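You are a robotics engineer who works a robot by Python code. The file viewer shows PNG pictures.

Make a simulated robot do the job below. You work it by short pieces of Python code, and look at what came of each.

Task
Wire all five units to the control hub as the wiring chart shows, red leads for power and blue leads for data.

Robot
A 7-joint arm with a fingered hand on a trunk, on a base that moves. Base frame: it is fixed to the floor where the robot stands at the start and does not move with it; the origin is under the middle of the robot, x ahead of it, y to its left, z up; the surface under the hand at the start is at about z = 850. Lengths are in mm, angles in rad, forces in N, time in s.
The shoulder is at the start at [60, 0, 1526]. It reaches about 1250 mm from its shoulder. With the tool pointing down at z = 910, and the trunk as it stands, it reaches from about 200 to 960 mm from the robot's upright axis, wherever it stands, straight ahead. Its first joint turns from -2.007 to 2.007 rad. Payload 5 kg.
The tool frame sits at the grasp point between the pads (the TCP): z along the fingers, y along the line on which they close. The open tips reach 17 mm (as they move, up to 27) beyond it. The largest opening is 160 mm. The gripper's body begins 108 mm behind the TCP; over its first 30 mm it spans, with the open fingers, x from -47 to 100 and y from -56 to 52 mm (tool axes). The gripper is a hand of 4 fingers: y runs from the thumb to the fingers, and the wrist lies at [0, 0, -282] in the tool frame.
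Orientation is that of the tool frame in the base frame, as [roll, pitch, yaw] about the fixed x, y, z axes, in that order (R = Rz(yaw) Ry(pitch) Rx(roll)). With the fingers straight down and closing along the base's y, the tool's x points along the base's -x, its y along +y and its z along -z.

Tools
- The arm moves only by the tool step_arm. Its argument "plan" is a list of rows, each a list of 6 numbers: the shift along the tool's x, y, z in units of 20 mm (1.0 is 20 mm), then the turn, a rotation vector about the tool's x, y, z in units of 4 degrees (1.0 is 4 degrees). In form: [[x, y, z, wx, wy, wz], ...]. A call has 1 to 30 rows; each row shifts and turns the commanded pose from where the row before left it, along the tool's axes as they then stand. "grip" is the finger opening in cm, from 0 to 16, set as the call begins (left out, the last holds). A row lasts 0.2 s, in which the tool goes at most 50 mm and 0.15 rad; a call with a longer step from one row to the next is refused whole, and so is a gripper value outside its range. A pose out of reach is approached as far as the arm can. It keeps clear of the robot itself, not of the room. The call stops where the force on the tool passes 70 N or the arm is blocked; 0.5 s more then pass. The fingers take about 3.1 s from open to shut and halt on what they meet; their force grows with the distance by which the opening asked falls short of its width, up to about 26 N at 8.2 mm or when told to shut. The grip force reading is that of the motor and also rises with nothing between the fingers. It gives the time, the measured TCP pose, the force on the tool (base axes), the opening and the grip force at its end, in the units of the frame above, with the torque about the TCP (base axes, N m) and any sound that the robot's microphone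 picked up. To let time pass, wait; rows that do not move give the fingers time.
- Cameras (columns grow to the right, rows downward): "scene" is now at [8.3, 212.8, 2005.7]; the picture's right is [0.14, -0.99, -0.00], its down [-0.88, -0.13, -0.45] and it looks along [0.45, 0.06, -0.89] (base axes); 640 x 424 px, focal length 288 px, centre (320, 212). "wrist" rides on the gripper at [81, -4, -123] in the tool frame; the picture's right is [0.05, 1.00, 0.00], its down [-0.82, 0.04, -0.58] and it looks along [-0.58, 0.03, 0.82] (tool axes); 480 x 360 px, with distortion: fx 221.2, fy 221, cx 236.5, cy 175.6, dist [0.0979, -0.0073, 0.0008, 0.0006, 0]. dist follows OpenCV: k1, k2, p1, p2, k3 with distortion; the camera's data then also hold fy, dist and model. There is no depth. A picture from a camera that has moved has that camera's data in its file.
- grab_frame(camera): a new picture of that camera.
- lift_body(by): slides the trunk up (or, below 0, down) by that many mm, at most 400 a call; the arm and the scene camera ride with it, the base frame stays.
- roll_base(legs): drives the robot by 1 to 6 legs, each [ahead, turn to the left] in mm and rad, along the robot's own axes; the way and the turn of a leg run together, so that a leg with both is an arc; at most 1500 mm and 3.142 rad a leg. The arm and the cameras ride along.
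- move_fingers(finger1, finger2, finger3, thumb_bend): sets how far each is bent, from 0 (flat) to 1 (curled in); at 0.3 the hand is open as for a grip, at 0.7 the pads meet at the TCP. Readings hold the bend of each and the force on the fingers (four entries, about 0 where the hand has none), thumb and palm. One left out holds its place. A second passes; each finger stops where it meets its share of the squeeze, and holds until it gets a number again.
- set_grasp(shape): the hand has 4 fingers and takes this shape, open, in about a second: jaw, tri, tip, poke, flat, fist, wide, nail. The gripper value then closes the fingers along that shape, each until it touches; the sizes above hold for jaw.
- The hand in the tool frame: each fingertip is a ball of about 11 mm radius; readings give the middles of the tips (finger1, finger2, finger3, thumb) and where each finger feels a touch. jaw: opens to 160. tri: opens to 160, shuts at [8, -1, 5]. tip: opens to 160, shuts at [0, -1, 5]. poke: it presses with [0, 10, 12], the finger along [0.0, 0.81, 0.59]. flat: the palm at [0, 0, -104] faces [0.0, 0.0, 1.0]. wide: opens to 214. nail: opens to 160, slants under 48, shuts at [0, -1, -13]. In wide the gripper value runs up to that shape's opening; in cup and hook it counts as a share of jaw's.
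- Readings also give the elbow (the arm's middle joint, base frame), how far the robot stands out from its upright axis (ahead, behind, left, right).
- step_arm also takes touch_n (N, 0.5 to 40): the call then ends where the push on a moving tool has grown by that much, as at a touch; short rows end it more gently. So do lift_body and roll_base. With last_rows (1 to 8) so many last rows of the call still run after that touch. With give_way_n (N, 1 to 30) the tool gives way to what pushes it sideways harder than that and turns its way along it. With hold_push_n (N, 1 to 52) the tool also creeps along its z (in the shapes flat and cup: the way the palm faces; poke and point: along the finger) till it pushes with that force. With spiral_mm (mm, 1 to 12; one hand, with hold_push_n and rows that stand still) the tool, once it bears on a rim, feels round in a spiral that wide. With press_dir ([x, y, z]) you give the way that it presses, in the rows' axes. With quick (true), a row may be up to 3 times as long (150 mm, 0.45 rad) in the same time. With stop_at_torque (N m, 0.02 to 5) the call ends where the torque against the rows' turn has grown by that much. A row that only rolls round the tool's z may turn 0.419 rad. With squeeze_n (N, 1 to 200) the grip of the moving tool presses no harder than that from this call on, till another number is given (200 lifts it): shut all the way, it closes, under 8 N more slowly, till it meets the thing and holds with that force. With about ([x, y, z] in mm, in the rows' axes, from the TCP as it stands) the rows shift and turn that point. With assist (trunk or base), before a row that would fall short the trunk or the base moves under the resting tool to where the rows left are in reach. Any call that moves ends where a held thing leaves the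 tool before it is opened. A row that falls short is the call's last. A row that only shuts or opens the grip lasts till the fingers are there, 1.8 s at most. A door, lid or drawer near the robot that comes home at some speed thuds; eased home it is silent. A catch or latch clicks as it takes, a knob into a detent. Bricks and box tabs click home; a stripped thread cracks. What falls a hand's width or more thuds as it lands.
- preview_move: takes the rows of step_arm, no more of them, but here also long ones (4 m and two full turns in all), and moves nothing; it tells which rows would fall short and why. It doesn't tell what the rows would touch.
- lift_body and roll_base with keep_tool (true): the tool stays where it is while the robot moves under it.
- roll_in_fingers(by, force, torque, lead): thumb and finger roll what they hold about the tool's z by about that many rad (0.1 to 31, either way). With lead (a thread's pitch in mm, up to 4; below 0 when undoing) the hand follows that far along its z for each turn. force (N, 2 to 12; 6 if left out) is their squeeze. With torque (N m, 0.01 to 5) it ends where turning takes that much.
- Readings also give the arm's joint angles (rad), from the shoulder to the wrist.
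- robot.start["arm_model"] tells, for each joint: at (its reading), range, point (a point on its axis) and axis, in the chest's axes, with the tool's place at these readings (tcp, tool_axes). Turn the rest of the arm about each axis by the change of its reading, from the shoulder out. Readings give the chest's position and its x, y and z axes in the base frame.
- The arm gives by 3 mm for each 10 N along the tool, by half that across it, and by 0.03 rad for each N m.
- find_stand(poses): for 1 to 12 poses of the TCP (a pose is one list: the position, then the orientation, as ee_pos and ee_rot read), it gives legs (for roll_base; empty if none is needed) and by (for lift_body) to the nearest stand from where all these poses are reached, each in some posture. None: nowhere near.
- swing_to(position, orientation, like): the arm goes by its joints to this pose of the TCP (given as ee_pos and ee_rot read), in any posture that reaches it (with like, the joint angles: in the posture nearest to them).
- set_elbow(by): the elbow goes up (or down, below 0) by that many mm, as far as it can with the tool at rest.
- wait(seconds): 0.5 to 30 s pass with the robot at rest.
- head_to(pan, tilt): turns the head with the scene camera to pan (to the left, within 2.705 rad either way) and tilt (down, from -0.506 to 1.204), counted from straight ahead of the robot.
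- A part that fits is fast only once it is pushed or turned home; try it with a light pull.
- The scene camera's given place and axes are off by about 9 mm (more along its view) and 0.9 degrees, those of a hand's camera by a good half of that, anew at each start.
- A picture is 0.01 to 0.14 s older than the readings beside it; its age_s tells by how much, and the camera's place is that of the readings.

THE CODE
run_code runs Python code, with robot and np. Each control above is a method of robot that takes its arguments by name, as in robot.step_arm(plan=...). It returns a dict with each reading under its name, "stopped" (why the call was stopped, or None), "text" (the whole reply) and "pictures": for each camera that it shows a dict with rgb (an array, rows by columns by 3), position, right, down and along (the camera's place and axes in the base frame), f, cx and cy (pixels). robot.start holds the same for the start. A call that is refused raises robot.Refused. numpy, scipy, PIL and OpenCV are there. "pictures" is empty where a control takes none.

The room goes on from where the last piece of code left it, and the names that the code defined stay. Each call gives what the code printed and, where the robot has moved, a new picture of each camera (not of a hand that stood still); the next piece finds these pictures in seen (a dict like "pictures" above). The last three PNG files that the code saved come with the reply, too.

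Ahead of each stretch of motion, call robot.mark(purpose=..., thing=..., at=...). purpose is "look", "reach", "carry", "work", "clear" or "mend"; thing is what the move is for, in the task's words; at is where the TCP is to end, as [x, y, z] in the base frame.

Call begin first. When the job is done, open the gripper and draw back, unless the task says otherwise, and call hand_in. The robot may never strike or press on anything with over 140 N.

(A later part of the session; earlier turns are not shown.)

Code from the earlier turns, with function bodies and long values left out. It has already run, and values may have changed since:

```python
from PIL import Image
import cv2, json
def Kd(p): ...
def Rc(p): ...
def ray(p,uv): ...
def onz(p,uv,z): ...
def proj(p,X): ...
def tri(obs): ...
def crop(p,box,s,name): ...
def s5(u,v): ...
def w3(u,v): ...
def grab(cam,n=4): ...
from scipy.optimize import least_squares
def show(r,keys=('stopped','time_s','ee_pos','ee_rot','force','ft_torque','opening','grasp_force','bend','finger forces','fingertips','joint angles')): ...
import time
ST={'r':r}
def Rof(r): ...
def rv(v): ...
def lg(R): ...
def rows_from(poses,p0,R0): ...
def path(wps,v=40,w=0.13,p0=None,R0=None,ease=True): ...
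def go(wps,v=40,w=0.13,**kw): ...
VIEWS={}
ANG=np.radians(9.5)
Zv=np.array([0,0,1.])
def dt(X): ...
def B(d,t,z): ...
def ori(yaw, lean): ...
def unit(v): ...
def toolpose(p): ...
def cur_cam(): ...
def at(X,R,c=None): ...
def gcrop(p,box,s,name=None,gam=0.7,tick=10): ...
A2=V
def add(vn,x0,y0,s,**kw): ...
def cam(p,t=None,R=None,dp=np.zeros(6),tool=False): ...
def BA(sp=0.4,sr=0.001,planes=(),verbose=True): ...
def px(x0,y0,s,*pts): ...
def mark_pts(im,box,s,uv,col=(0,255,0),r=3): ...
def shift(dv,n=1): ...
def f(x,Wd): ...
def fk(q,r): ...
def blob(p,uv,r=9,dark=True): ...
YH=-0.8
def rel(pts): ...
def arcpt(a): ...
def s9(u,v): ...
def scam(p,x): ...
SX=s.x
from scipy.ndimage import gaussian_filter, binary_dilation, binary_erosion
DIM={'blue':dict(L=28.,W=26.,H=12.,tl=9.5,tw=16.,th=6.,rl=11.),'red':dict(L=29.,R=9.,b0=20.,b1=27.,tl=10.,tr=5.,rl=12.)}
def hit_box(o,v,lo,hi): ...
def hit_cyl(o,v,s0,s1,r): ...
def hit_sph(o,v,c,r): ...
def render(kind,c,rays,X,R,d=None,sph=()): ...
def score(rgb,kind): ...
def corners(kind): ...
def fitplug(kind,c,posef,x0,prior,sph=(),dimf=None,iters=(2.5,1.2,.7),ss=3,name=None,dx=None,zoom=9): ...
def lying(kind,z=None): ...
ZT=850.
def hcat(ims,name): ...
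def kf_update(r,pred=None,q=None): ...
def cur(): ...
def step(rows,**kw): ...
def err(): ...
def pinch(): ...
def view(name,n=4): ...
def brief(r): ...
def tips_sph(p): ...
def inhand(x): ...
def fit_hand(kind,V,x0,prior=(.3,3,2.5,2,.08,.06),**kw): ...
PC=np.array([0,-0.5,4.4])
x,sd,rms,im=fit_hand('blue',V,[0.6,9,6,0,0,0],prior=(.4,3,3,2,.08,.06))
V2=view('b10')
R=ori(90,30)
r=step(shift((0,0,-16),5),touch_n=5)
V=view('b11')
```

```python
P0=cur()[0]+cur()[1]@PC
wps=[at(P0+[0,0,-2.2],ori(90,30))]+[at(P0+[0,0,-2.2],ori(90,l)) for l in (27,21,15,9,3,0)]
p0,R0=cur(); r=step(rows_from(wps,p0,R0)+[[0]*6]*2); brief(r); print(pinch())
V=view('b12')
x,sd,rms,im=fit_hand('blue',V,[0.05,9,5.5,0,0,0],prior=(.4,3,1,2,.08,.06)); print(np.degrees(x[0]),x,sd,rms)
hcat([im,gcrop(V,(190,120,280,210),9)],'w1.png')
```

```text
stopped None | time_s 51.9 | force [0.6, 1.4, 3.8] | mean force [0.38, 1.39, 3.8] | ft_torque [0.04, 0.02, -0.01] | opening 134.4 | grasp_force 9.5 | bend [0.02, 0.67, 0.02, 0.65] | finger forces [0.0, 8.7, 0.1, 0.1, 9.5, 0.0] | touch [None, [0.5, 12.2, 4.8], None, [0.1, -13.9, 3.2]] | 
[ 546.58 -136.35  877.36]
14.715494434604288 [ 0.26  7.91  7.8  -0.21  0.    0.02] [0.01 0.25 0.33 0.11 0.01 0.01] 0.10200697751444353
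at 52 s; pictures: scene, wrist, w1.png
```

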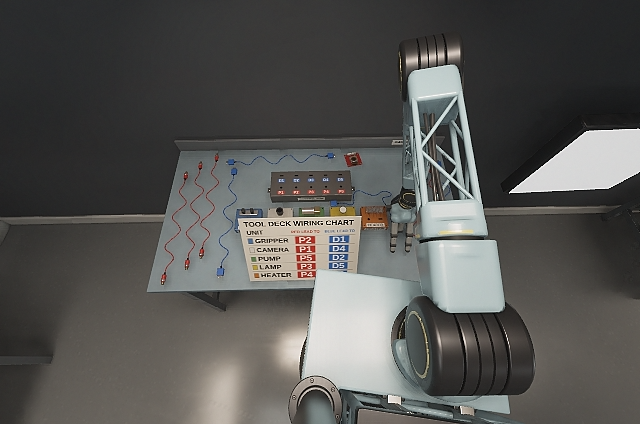

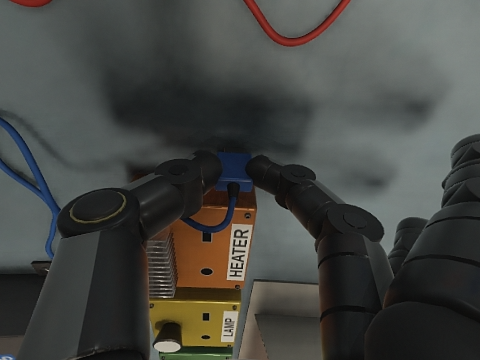

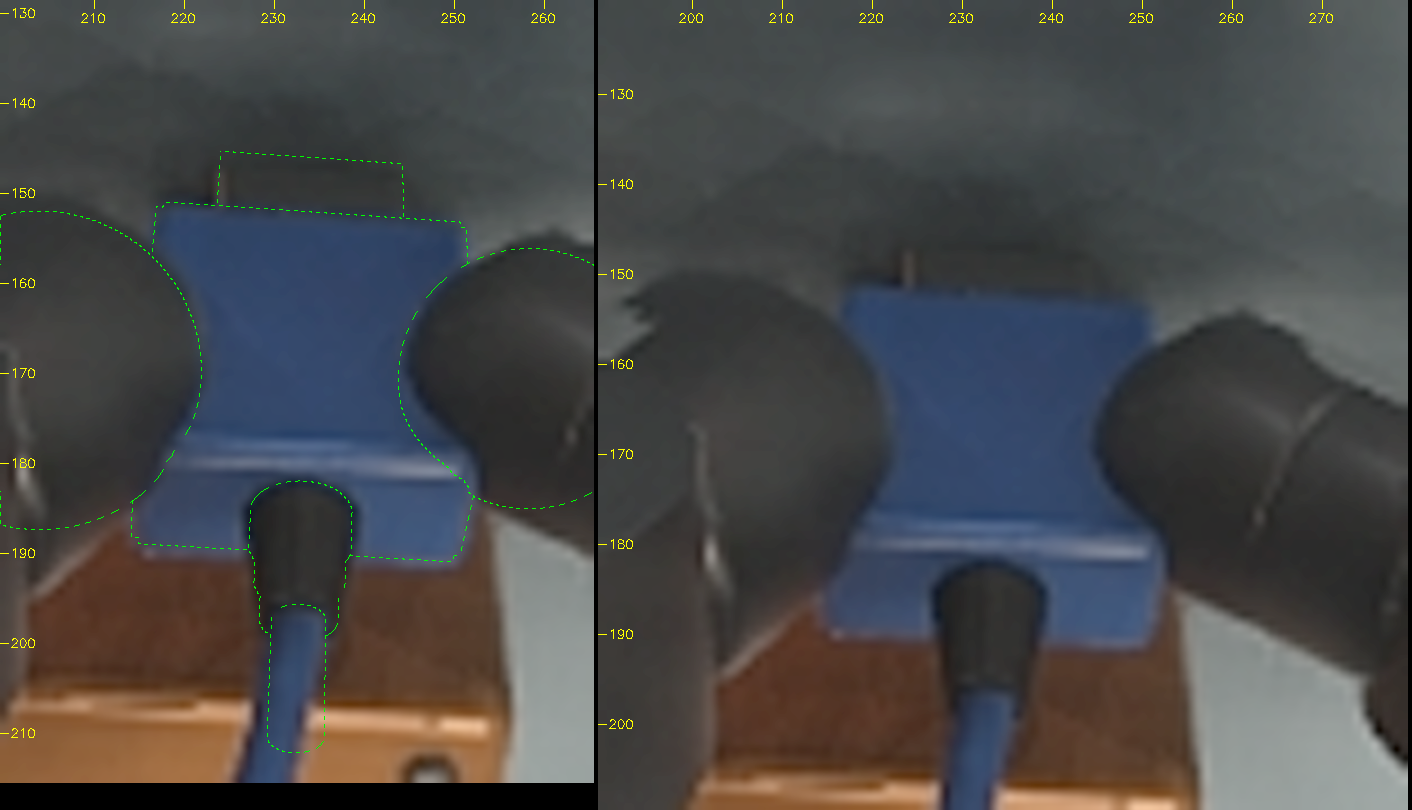

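```python
from scipy.spatial import ConvexHull
from scipy.ndimage import map_coordinates
DIM['blue'].update(L=28.,W=26.,H=12.,tl=9.,tw=16.,th=6.,rl=10.,rr=1.5,r0=4.,r1=2.7); DIM['red'].update(rr=1.5,r0=4.,r1=2.7)
_th=np.linspace(0,2*np.pi,28,endpoint=False)
def circ(s,r): return np.c_[np.full(len(_th),s),r*np.cos(_th),r*np.sin(_th)]
def boxp(s0,s1,w,h,e): return np.array([[s,a*(w-e),b*(h-e)] for s in(s0+e,s1-e) for a in(-1,1) for b in(-1,1)])
def parts(kind,d):
    e=d['rr']; P={5:(np.vstack([circ(0,d['r0']),circ(-d['rl'],d['r1'])]),0)}
    if kind=='blue':
        P[1]=(boxp(0,d['L'],d['W']/2,d['H']/2,e),e); P[3]=(boxp(d['L']-1,d['L']+d['tl'],d['tw']/2,d['th']/2,.5),.5)
    else:
        P[1]=(np.vstack([circ(e,d['R']-e),circ(d['L']-e,d['R']-e)]),e); P[3]=(np.vstack([circ(d['L'],d['tr']-1),circ(d['L']+d['tl']-1,d['tr']-1)]),1.)
        P[4]=(np.vstack([circ(d['b0'],d['R']+.15),circ(d['b1'],d['R']+.15)]),0); P[7]=(np.vstack([circ(e,d['R']-e),circ(d['b0']-.3,d['R']-e)]),e)
        del P[7]
    return P
def hull_of(c,pts,e,X,R):
    Wp=pts@R.T+X; uv=proj(c,Wp); h=ConvexHull(uv).vertices; return uv[h],e*c['f']/((Wp[h]-c['position'])@c['along'])*(1+.1*((uv[h]-[c['cx'],c['cy']])**2).sum(1)/c['f']**2)
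def sdist(q,poly,off):
    a=poly;b=np.roll(poly,-1,0);ab=b-a;t=np.clip(((q[:,None]-a)*ab).sum(2)/(ab*ab).sum(1),0,1);dv=q[:,None]-(a+t[...,None]*ab);dd=np.linalg.norm(dv,axis=2);j=dd.argmin(1);i=np.arange(len(q))
    ins=((ab[:,0]*(q[:,None,1]-a[:,1])-ab[:,1]*(q[:,None,0]-a[:,0]))>0).all(1)
    return np.where(ins,-1,1)*dd[i,j]-(off[j]*(1-t[i,j])+np.roll(off,-1)[j]*t[i,j])
def contour(poly,off,sp=1.):
    Q=[];N=[]
    for i in range(len(poly)):
        a,b=poly[i],poly[(i+1)%len(poly)];L=np.linalg.norm(b-a);n=np.array([b[1]-a[1],a[0]-b[0]])/L;k=max(int(round(L/sp)),1)
        for t in (np.arange(k)+.5)/k: Q.append(a+t*(b-a)+n*(off[i]*(1-t)+off[(i+1)%len(poly)]*t));N.append(n)
    return np.array(Q),np.array(N)
def tips_sph(p,g=0.):
    o=[]
    for i,rr,sg in((1,10.,1),(3,12.,-1)):
        for k in(0,8,16): o.append((p['tips'][i]+k*np.array([0,.6*sg,-.8]),rr+g+k*.08))
    return o
def edgepts(kind,c,X,R,d,sph,rng):
    out={};img=c['rgb'].astype(float); Y=img@[.3,.55,.15]; ch=[Y,.6*(img[...,2]-Y),.6*(img[...,0]-Y)]
    ss=np.arange(-rng-1,rng+1.01,.25)
    for lb,(pts,e) in parts(kind,d).items():
        Q,N=contour(*hull_of(c,pts,e,X,R)); li=render(kind,c,ray(c,Q-N*1.3),X,R,d,sph); lo=render(kind,c,ray(c,Q+N*1.3),X,R,d,sph)
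        ok=(li==lb)&(lo!=lb)&(lo!=6)&(Q[:,0]>4)&(Q[:,0]<475)&(Q[:,1]>4)&(Q[:,1]<355)
        if kind=='red':
            # arcs of the band on the side facing the camera
            if lb==4:
                A=np.vstack([circ(d['b0'],d['R']+.15),circ(d['b1'],d['R']+.15)]); A1_=A+np.array([.3,0,0]); Wp=A@R.T+X; nr=(A*[0,1,1])@R.T; vv=c['position']-Wp
                fc=(nr*vv).sum(1)/np.linalg.norm(nr,axis=1)/np.linalg.norm(vv,axis=1)>.2
        Q,N=Q[ok],N[ok]
        if not len(Q): continue
        T=np.c_[-N[:,1],N[:,0]]; G=0
        for I in ch:
            pr=sum(map_coordinates(I,[(Q[:,None,1]+N[:,None,1]*ss+T[:,None,1]*k),(Q[:,None,0]+N[:,None,0]*ss+T[:,None,0]*k)],order=1,mode='nearest') for k in(-1,0,1))/3
            G=G+(pr[:,4:]-pr[:,:-4])**2
        G=np.sqrt(G); s2=ss[2:-2]; G=gaussian_filter(G,(0,1.2)); Gw=G*np.exp(-.5*(s2/rng)**2); j=np.clip(Gw.argmax(1),1,len(s2)-2); i=np.arange(len(Q))
        a,b,cc=G[i,j-1],G[i,j],G[i,j+1]; dl=np.clip(.5*(a-cc)/np.minimum(a-2*b+cc,-1e-6),-1,1)*.25
        out[lb]=(Q+N*(s2[j]+dl)[:,None],np.clip((b-2.5)/9,0,1))
    return out
def eres(kind,c,X,R,d,E):
    P=parts(kind,d); return np.concatenate([sdist(q,*hull_of(c,*P[lb],X,R))*w for lb,(q,w) in E.items()]+[np.zeros(1)])
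def edraw(kind,c,X,R,d,E,zoom=9,pad=8):
    uv=proj(c,corners(kind)@R.T+X); box=np.r_[np.floor(uv.min(0)-pad),np.ceil(uv.max(0)+pad)].astype(int); im=gcrop(c,box,zoom)
    for lb,(pts,e) in parts(kind,d).items():
        for u,v in contour(*hull_of(c,pts,e,X,R),1.)[0]: cv2.circle(im,(int((u-box[0]+.5)*zoom),int((v-box[1]+.5)*zoom)),1,(0,255,0),-1)
    for lb,(q,w) in E.items():
        for (u,v),ww in zip(q,w):
            if ww>.3: cv2.circle(im,(int((u-box[0]+.5)*zoom),int((v-box[1]+.5)*zoom)),1,(255,0,255),-1)
    return im,box
def efit(kind,c,posef,x0,prior,sph=(),xs=None,rngs=(3,2,1.5,1.5),extra=None):
    x0=np.array(x0,float);x=x0.copy() if xs is None else np.array(xs,float);d=DIM[kind]
    for rng in rngs:
        E=edgepts(kind,c,*posef(x),d,sph,rng)
        def f(x):
            e=eres(kind,c,*posef(x),d,E)/.35; e=np.sign(e)*np.sqrt(2*np.log1p(e*e/2))*.45
            return np.r_[e,(x-x0)/prior,extra(x) if extra else []]
        s=least_squares(f,x,diff_step=None,x_scale=np.array(prior),max_nfev=12); x=s.x
    sd=np.sqrt(np.diag(np.linalg.inv(s.jac.T@s.jac))); e=eres(kind,c,*posef(x),d,E)
    return x,sd,np.median(np.abs(e[e!=0])),edraw(kind,c,*posef(x),d,E)[0]
# joint calibration of the blue plug's sizes
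ks=['L','W','H','tl','tw','th','rl','r0','r1','rr']
def lyf(p): return lambda x:(B(x[0],x[1],ZT+6+x[3]),rv(Zv*(ANG+x[2])))
jobs=[(cam(VIEWS['b1']),lyf(0),[420.3,-140,3.11,0],[5,5,.1,.8],()),(cam(VIEWS['b2']),lyf(0),[419.5,-140,3.11,0],[5,5,.1,.8],()),
 (cam(A2),lyf(0),[875,-145.8,0,0],[5,5,.1,.8],()),(cam(A2),lyf(0),[892,-318.7,-.03,0],[5,5,.1,.8],()),(cam(VIEWS['a3']),lyf(0),[876,-145.8,0,0],[5,5,.1,1],()),
 (cam(VIEWS['b4'],tool=True),inhand,[1.56,10.6,8,0,0,-.02],[.03,3,2,2,.05,.05],tips_sph(VIEWS['b4'],1)),
 (cam(VIEWS['b11'],tool=True),inhand,[.55,8.5,6.5,0,0,.02],[.2,3,2,2,.05,.05],tips_sph(VIEWS['b11'],1)),
 (cam(VIEWS['b12'],tool=True),inhand,[.15,8.5,6.5,0,0,.02],[.2,3,2,2,.05,.05],tips_sph(VIEWS['b12'],1))]
def joint(kind,jobs,ks,sig=.7):
    xs=[efit(kind,c,pf,x0,pr,sp,rngs=(4,2.5))[0] for c,pf,x0,pr,sp in jobs]; d0=np.array([DIM[kind][k] for k in ks]); dd=d0.copy()
    for it in range(2):
        D={**DIM[kind],**dict(zip(ks,dd))}; Es=[edgepts(kind,j[0],*j[1](x),D,j[4],1.5) for j,x in zip(jobs,xs)]; idx=np.cumsum([len(ks)]+[len(x) for x in xs])
        def f(z):
            D={**DIM[kind],**dict(zip(ks,z))}; o=[(z[:len(ks)]-d0)/sig]
            for i,(j,E) in enumerate(zip(jobs,Es)):
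                x=z[idx[i]:idx[i+1]]; e=eres(kind,j[0],*j[1](x),D,E)/.35; o+=[np.sign(e)*np.sqrt(2*np.log1p(e*e/2))*.45,(x-j[2])/j[3]]
            return np.concatenate(o)
        z=least_squares(f,np.concatenate([dd]+xs),max_nfev=8).x; dd=z[:len(ks)]; xs=[z[idx[i]:idx[i+1]] for i in range(len(jobs))]
    D={**DIM[kind],**dict(zip(ks,dd))}
    return D,xs,[edraw(kind,j[0],*j[1](x),D,E,7,4)[0] for j,x,E in zip(jobs,xs,Es)]
t0=time.time(); D,xs,ims=joint('blue',jobs,ks); print({k:round(float(v),2) for k,v in D.items()},time.time()-t0)
for x in xs: print(x)
hcat(ims[:4],'w1.png');hcat(ims[4:],'w2.png')
```

```text
{'L': 27.72, 'W': 25.67, 'H': 12.33, 'tl': 8.31, 'tw': 15.74, 'th': 6.25, 'rl': 9.92, 'rr': 1.14, 'r0': 4.39, 'r1': 2.9} 9.70222520828247
[ 420.14 -140.32    3.11   -0.59]
[ 419.99 -139.99    3.11   -0.36]
[ 874.57 -145.5    -0.01    0.09]
[ 891.27 -318.5    -0.05   -0.15]
[ 876.9  -146.37   -0.01    0.71]
[ 1.56  9.11  6.06 -0.37 -0.   -0.01]
[0.63 8.73 5.23 0.09 0.02 0.02]
[ 0.22 10.19  5.53 -0.42  0.01  0.01]
at 52 s; pictures: w1.png, w2.png
```

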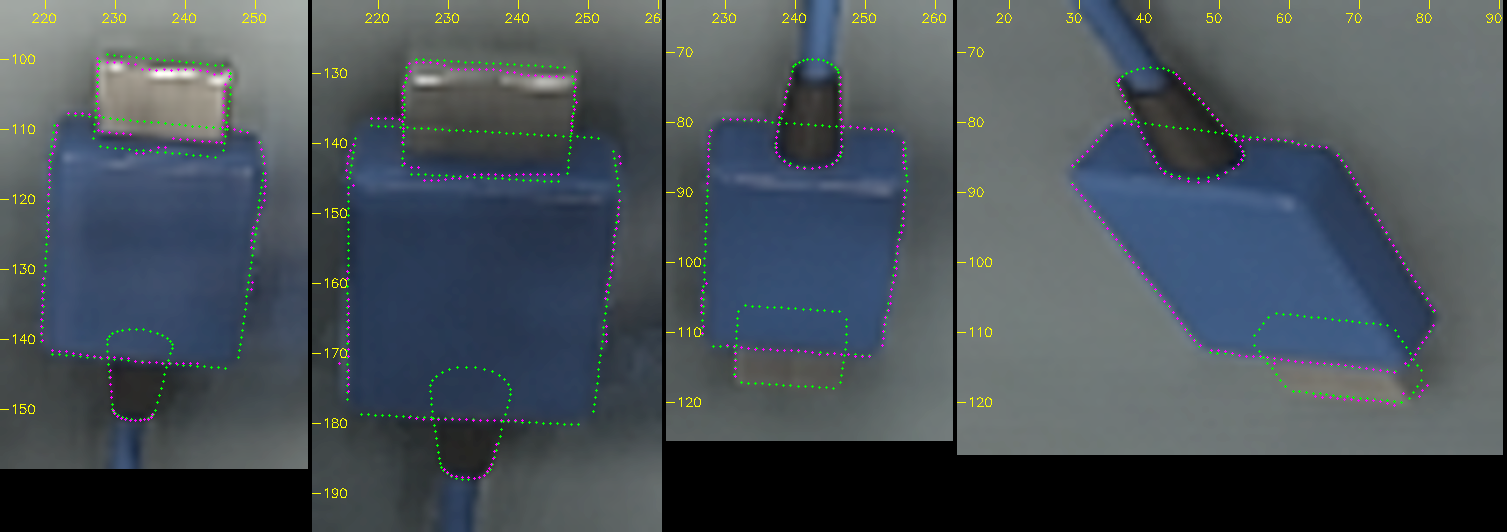

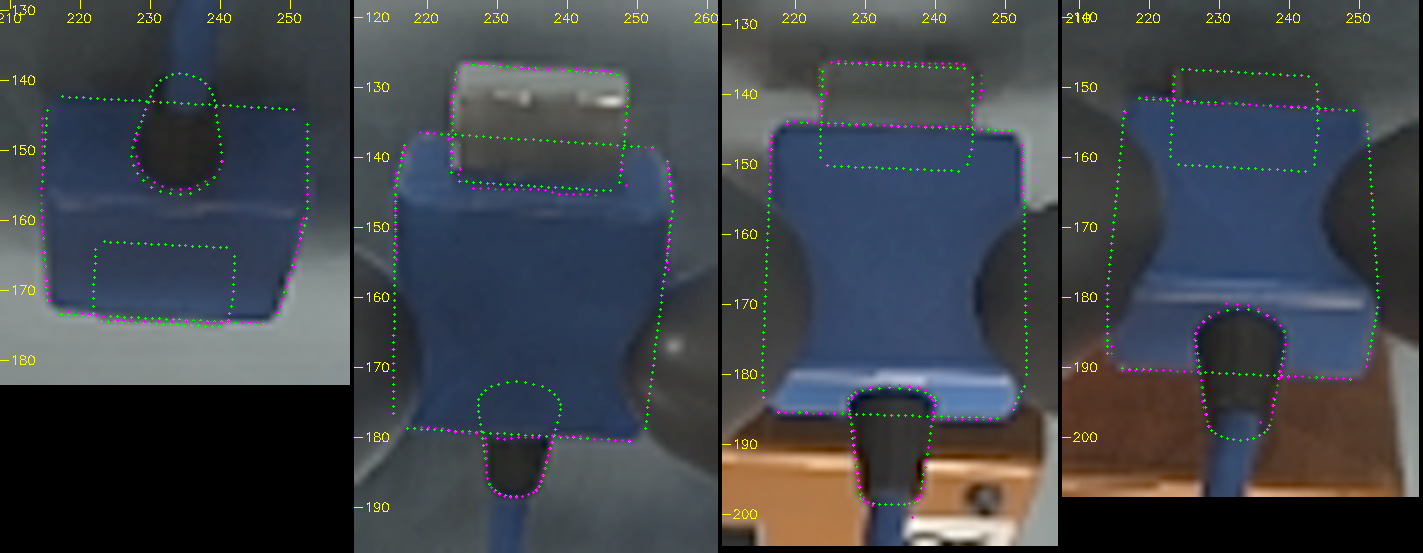

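```python
DIM['blue'].update(L=27.8,W=25.7,H=12.2,tl=8.7,tw=15.8,th=6.1,rl=10.,rr=1.2,r0=4.3,r1=2.9)
_parts=parts
def parts(kind,d):
    P=_parts(kind,d)
    if kind=='blue': P[3]=(boxp(d['L']-.2,d['L']+d['tl'],d['tw']/2,d['th']/2,.5),.5)
    return P
def fit_hand(kind,V,x0,prior=(.25,2.5,1.2,2,.06,.05),xs=None):
    x,sd,m,im=efit(kind,cam(V,tool=True),inhand,x0,prior,tips_sph(V,1),xs=xs)
    print('in hand a=%.1f s=%.1f n=%.1f y=%.1f yaw=%.1f roll=%.1f (sd a %.1f, res %.2f)'%(np.degrees(x[0]),x[1],x[2],x[3],np.degrees(x[4]),np.degrees(x[5]),np.degrees(sd[0]),m)); return x,im
XH=xs[-1]
def scene(name='s1.png',box=(215,125,480,300),s=6):
    S=grab('scene',3); gcrop(S,box,s,name,gam=.9,tick=20); return scam(S,SX)
robot.mark(purpose='mend',thing='blue lead: draw the dropped end out of the gap',at=list(B(660,-450,1180)))
r=go([at(B(548,-142,920),ori(90,0)),at(B(600,-260,1050),ori(50,0)),at(B(655,-440,1160),ori(0,0))],v=30,squeeze_n=16); brief(r)
V=view('b13'); XH,im=fit_hand('blue',V,XH); Image.fromarray(im).save('w1.png'); cs=scene()
```

```text
stopped None | time_s 55.5 | force [-0.4, -0.4, 0.4] | ft_torque [-0.02, -0.02, 0.02] | opening 135.4 | grasp_force 9.0 | bend [0.01, 0.67, 0.01, 0.65] | finger forces [0.0, 8.4, 0.1, 0.0, 8.4, 0.1] | touch [None, [0.1, 12.4, 5.8], None, [0.3, -14.4, 3.1]] | 
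in hand a=20.6 s=9.6 n=5.1 y=-0.3 yaw=1.0 roll=1.2 (sd a 0.9, res 0.13)
at 56 s; pictures: scene, wrist, w1.png, s1.png
```

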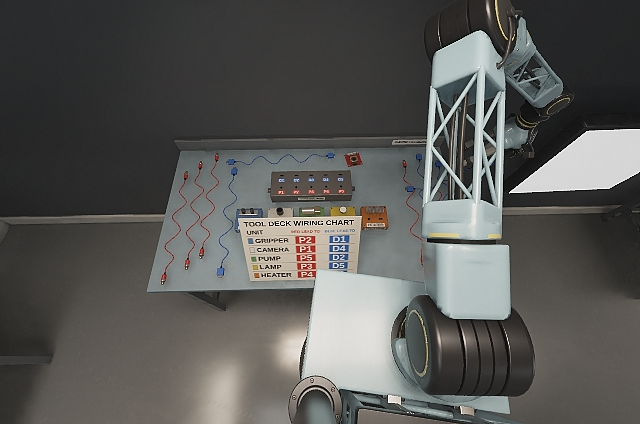

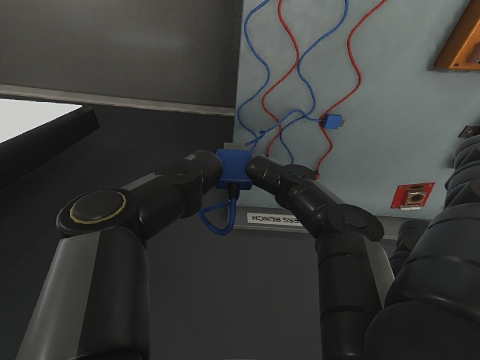

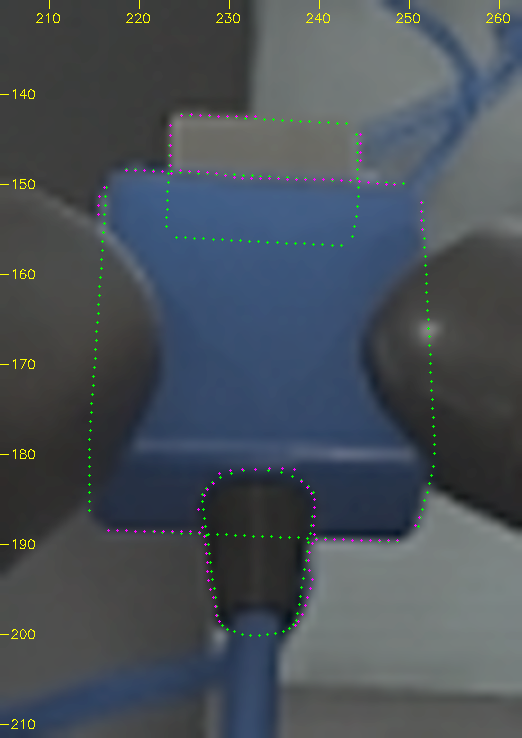

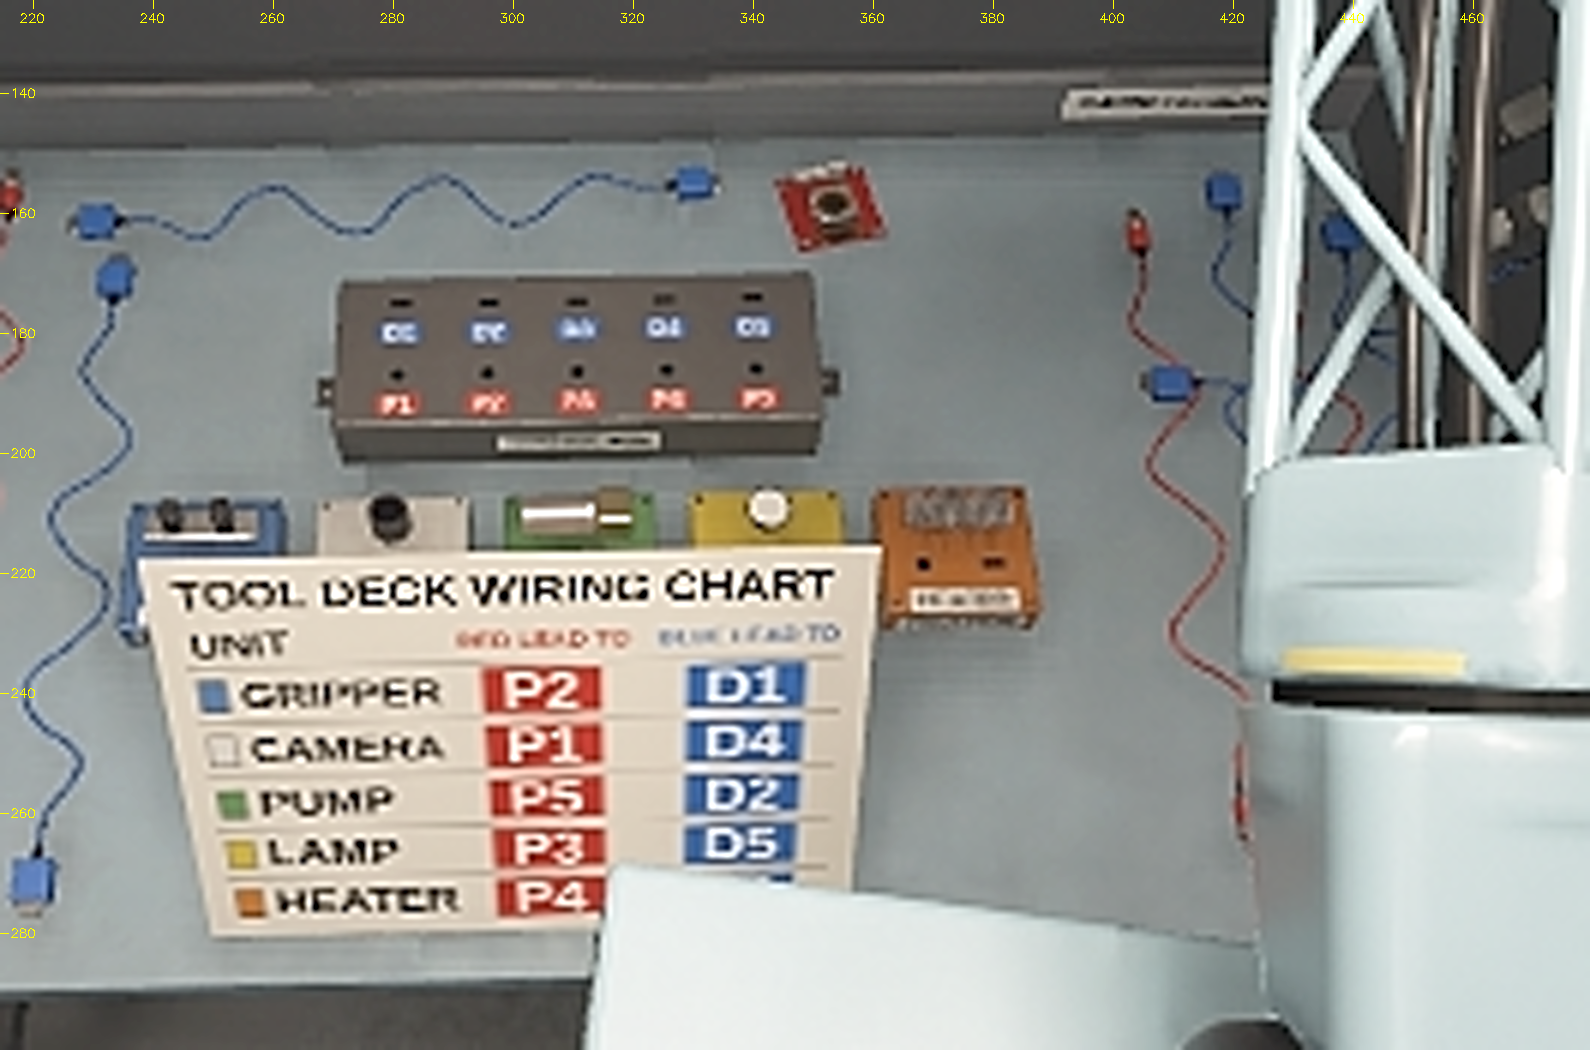

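```python
robot.mark(purpose='mend',thing='blue lead: lay its far end in the free lane',at=list(B(715,-135,1330)))
R=ori(0,0)
r=go([at(B(690,-300,1300),R),at(B(705,-220,1335),R),at(B(712,-140,1335),R)],v=25,grip=0,squeeze_n=18); brief(r)
V=view('b14'); XH,im=fit_hand('blue',V,XH); cs=scene()
```

```text
stopped None | time_s 59.4 | force [0.2, -0.7, -0.4] | ft_torque [-0.02, 0.02, -0.04] | opening 19.2 | grasp_force 17.8 | bend [0.25, 0.67, 0.25, 0.65] | finger forces [0.0, 15.0, 0.0, 0.0, 15.0, 0.0] | touch [None, [-0.6, 11.9, 5.5], None, [1.0, -14.6, 3.0]] | 
in hand a=22.2 s=9.6 n=3.9 y=-0.6 yaw=1.3 roll=1.6 (sd a 1.4, res 0.19)
at 60 s; pictures: scene, wrist, s1.png
```

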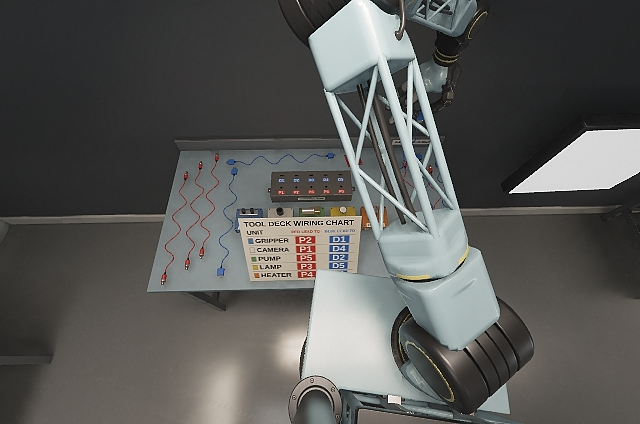

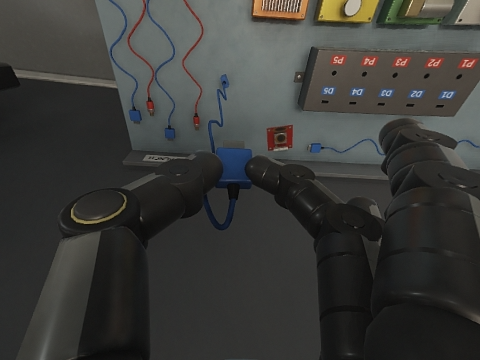

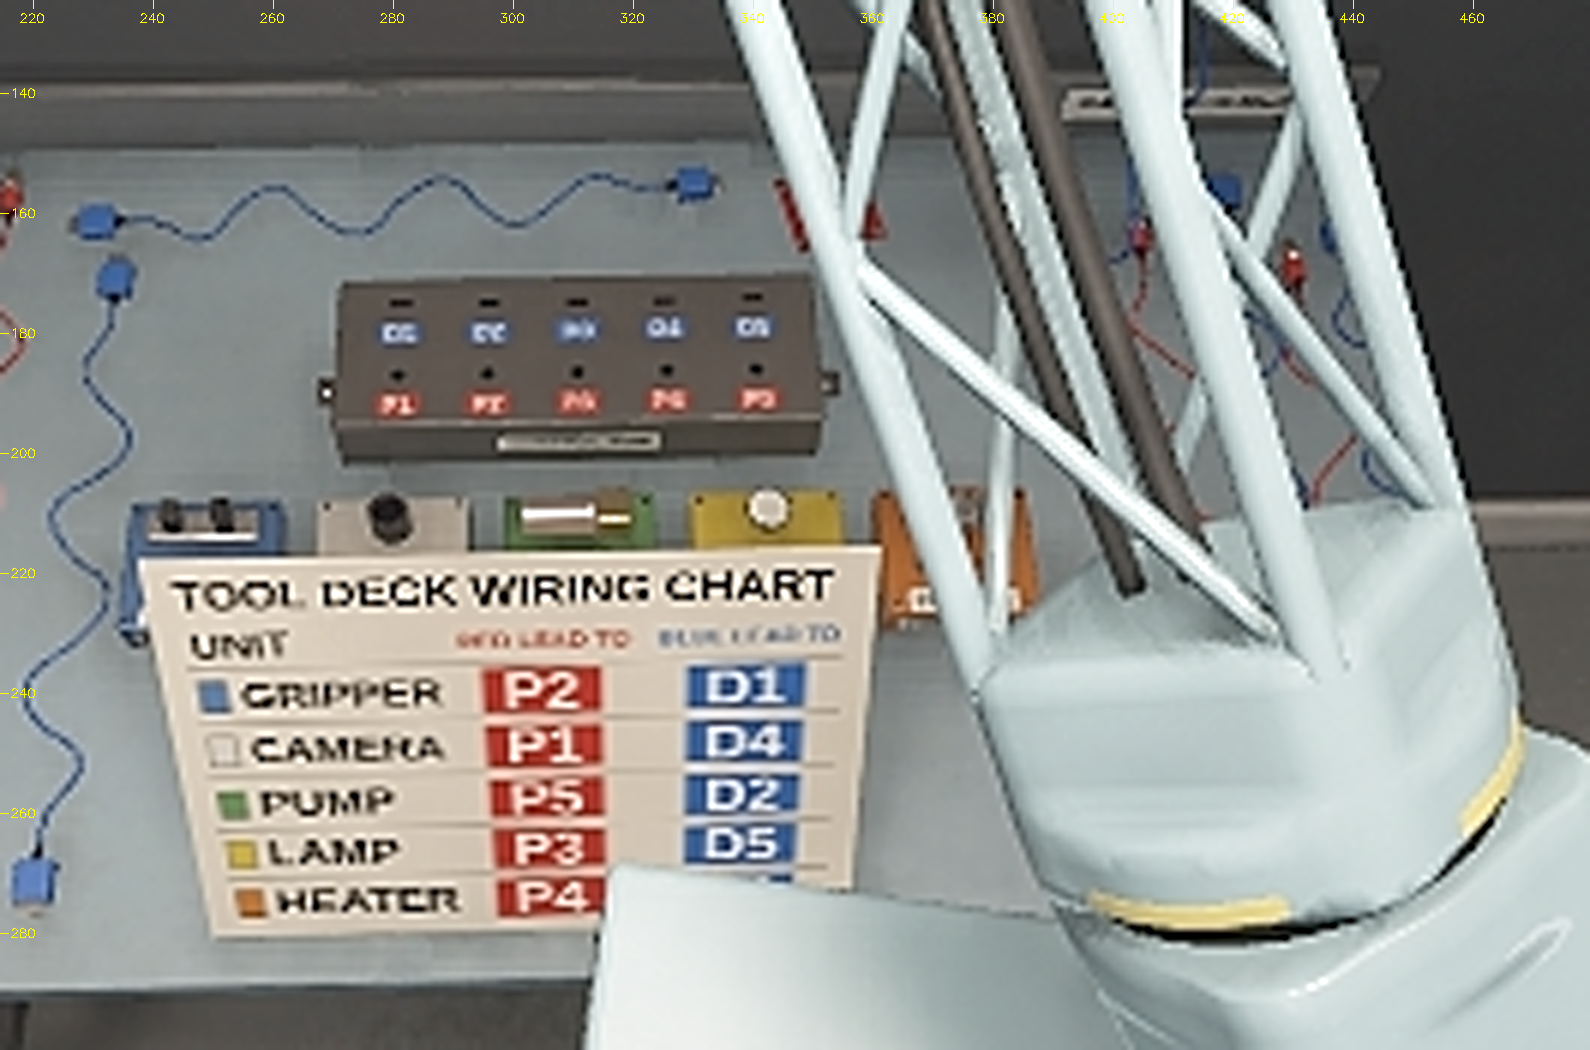

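```python
SOCK={'D5':B(779.7,80.2,909.7),'D4':B(780.7,146.5,909.7),'D3':B(781.7,212.7,909.7),'D2':B(782.6,279,909.7),'D1':B(783.6,345.3,909.7),
 'P5':B(717.6,81,909.7),'P4':B(718.5,147.4,909.7),'P3':B(719.4,213.7,909.7),'P2':B(720.4,280.1,909.7),'P1':B(721.3,346.4,909.7)}
def tipt(kind,XH):
    X,Rp=inhand(XH); d=DIM[kind]; return X+Rp[:,0]*(d['L']+d['tl']),Rp
def upright(yaw,XH):
    en=-rv(Zv*(ANG+np.radians(yaw)))[:,0]; es=-Zv; return np.stack([es,np.cross(en,es),en],1)@inhand(XH)[1].T
def tip_at(kind,XH,X,yaw):
    R=upright(yaw,XH); return (np.array(X)-R@tipt(kind,XH)[0],R)
robot.mark(purpose='carry',thing='blue lead to hub port D5',at=list(SOCK['D5']+[0,0,25]))
r=go([at(B(712,-110,1285),ori(0,0)),at(B(720,-40,1180),ori(0,5)),at(B(750,55,1030),ori(0,15)),tip_at('blue',XH,SOCK['D5']+[0,0,32],YH)],v=30); brief(r)
r=robot.move_fingers(finger1=0.0,finger3=0.0); ST['r']=r
V=view('c1'); XH,im=fit_hand('blue',V,XH); cs=scene()
im2=gcrop(V,(170,70,310,210),6); mark_pts(im2,(170,70),6,proj(cam(V),[SOCK['D5'],SOCK['P5']])); hcat([im,im2],'w1.png')
```

```text
stopped None | time_s 63.7 | force [-0.1, -0.6, 0.6] | ft_torque [-0.01, -0.04, -0.03] | opening 19.2 | grasp_force 17.8 | bend [0.25, 0.67, 0.25, 0.65] | finger forces [0.0, 15.0, 0.0, 0.0, 14.9, 0.1] | touch [None, [-0.1, 12.8, 4.9], None, [-0.8, -13.6, 3.0]] | 
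in hand a=25.3 s=9.6 n=5.1 y=-0.4 yaw=1.4 roll=1.1 (sd a 0.8, res 0.13)
at 65 s; pictures: scene, wrist, s1.png, w1.png
```

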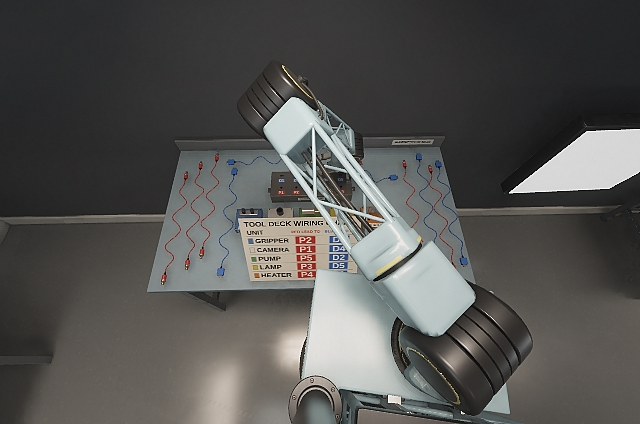

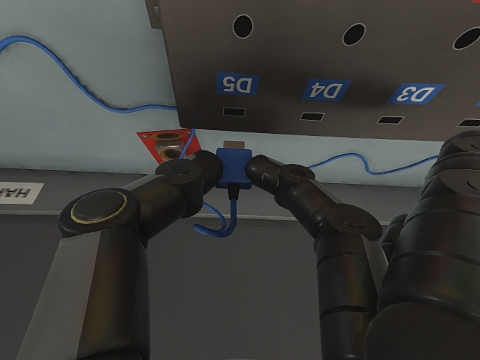

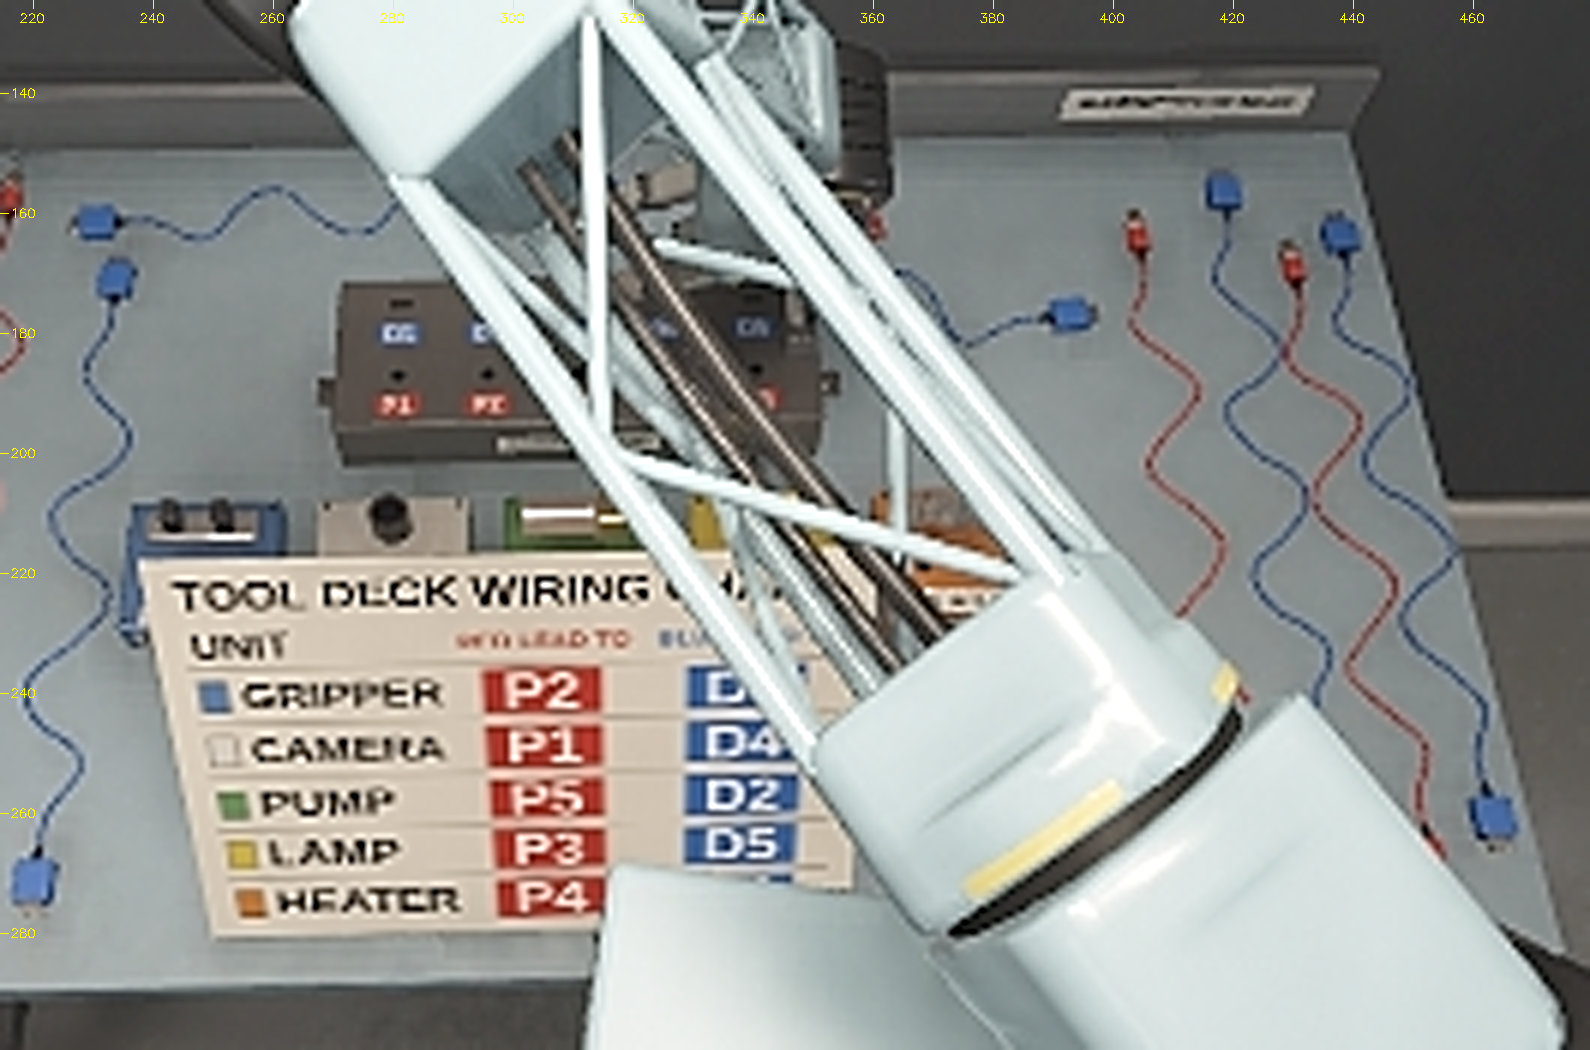

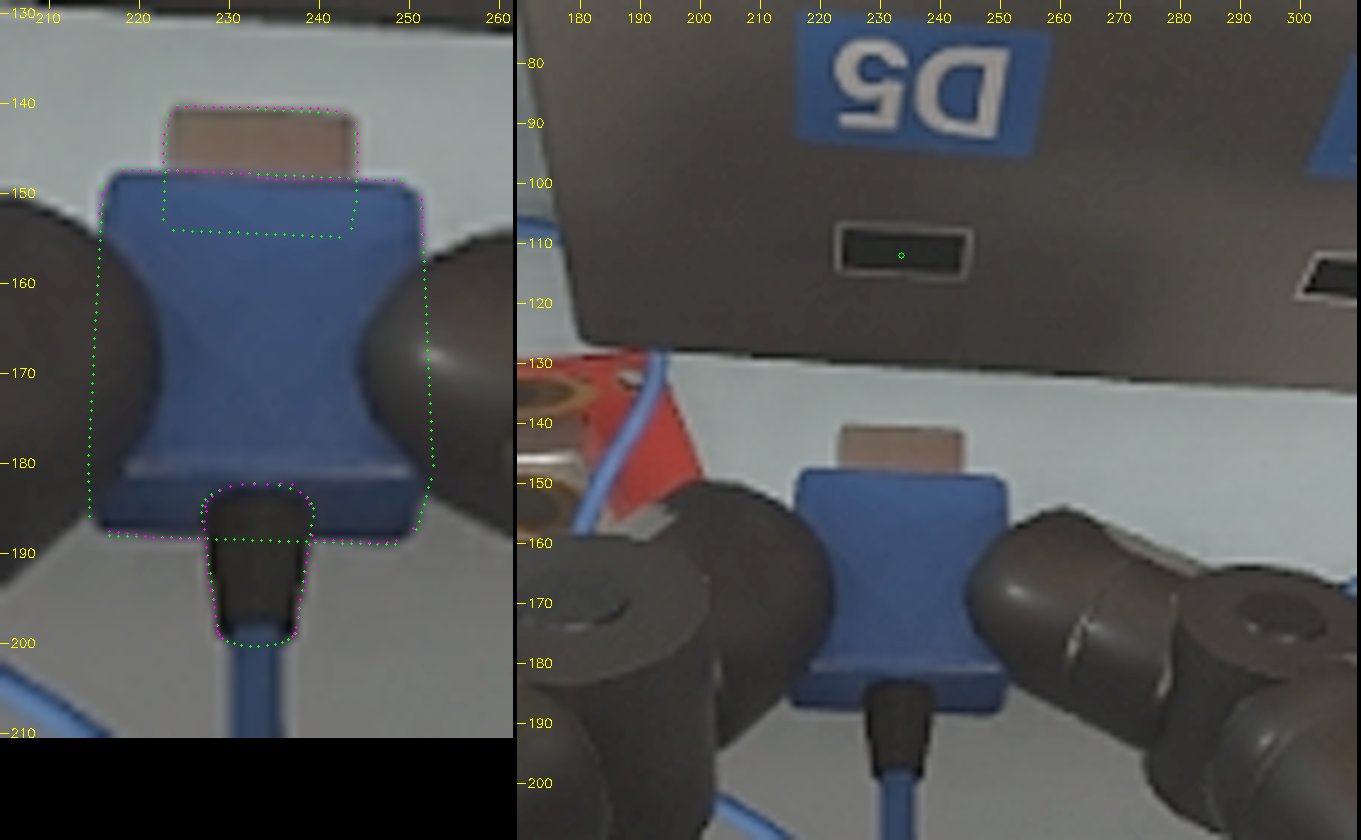

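```python
def sockpoly(kind):
    if kind=='blue': return np.array([[a*3.5,b*8.4,0] for a in(-1,1) for b in(-1,1)])
    return np.c_[5.5*np.cos(_th),5.5*np.sin(_th),0*_th]
def fit_sock(kind,V,X0,yaw=0,XH=None,free_yaw=False):
    c=cam(V); Y=c['rgb'].astype(float)@[.3,.55,.15]; sp=sockpoly(kind); x=np.array([0,0,np.radians(yaw),0.])
    def poly(x): return hull_of(c,sp,x[3],X0+B(x[0],x[1],0),rv(Zv*(ANG+x[2])))
    def vis(Q):
        ok=(Q[:,0]>3)&(Q[:,0]<476)&(Q[:,1]>3)&(Q[:,1]<356)
        if XH is not None:
            ct=cam(V,tool=True)
            for o in([0,0],[0,2],[2,0],[-2,0]): ok&=render(kind,ct,ray(ct,Q+o),*inhand(XH),None,tips_sph(V,1))==0
        return ok
    Q,N=contour(*poly(x),.7); ok=vis(Q); Q,N=Q[ok],N[ok]; best=None
    for du in np.arange(-7,7.1,.5):
        for dv in np.arange(-7,7.1,.5):
            q=Q+[du,dv]; g=map_coordinates(Y,(q+N*.7).T[::-1],order=1)-map_coordinates(Y,(q-N*.9).T[::-1],order=1); sc=np.sqrt(np.maximum(g,0)).mean()-.004*(du*du+dv*dv)
            if best is None or sc>best[0]: best=(sc,du,dv)
    x[:2]=dt(onz(c,proj(c,X0)+best[1:],X0[2])-X0)[:2]; ss=np.arange(-2.25,2.3,.25)
    for it in range(3):
        Q,N=contour(*poly(x),.7); ok=vis(Q); Q,N=Q[ok],N[ok]
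        pr=map_coordinates(Y,[Q[:,None,1]+N[:,None,1]*ss,Q[:,None,0]+N[:,None,0]*ss],order=1); G=gaussian_filter(pr[:,4:]-pr[:,:-4],(1,1.2)); s2=ss[2:-2]
        Gp=np.maximum(G-.5*G.max(1,keepdims=True),0)+1e-9; E=Q+N*((Gp*s2).sum(1)/Gp.sum(1))[:,None]; w=np.clip(G.max(1)/10,0,1)
        s=least_squares(lambda z:np.r_[sdist(E,*poly(z))*w/.3,(z[2]-np.radians(yaw))/(.05 if free_yaw and kind=='blue' else .001),z[3]/.25],x,loss='soft_l1'); x=s.x
    X=X0+B(x[0],x[1],0); print('socket',dt(X),'off map',x[:2],'yaw %.1f'%np.degrees(x[2]),'grow %.2f'%x[3],'n',len(E),'score %.1f'%best[0])
    return X,np.degrees(x[2]),contour(*poly(x),1.)[0]
def overlay(kind,V,XH,Qs,box=(190,100,280,210),z=8):
    im=gcrop(V,box,z); ct=cam(V,tool=True)
    for lb,(pts,e) in parts(kind,DIM[kind]).items(): mark_pts(im,box,z,contour(*hull_of(ct,pts,e,*inhand(XH)),2.)[0],r=1)
    if Qs is not None: mark_pts(im,box,z,Qs[::2],col=(255,255,0),r=1)
    return im
Xs,ys,Qs=fit_sock('blue',V,SOCK['D5'],YH,XH,True)
r=go([tip_at('blue',XH,Xs+[0,0,3.5],YH)],v=15)
V=view('c2'); XH,im=fit_hand('blue',V,XH); Xs2,ys,Qs=fit_sock('blue',V,Xs,YH,XH,True)
p,R=cur(); print('tip-socket',dt(p+R@tipt('blue',XH)[0]-Xs2),'axis',dt(R@tipt('blue',XH)[1][:,0]))
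hcat([overlay('blue',V,XH,Qs),gcrop(V,(190,100,280,210),8)],'w1.png')
```

```text
socket [779.14  80.34 909.7 ] off map [-0.56  0.14] yaw 0.1 grow -0.12 n 77 score 4.9
in hand a=26.1 s=9.3 n=5.7 y=-0.4 yaw=1.6 roll=1.1 (sd a 0.9, res 0.16)
socket [781.12  79.84 909.7 ] off map [ 1.99 -0.5 ] yaw -0.7 grow -0.00 n 5 score 4.4
tip-socket [-2.12  0.63  3.38] axis [-0.01 -0.01 -1.  ]
at 66 s; pictures: scene, wrist, w1.png
```

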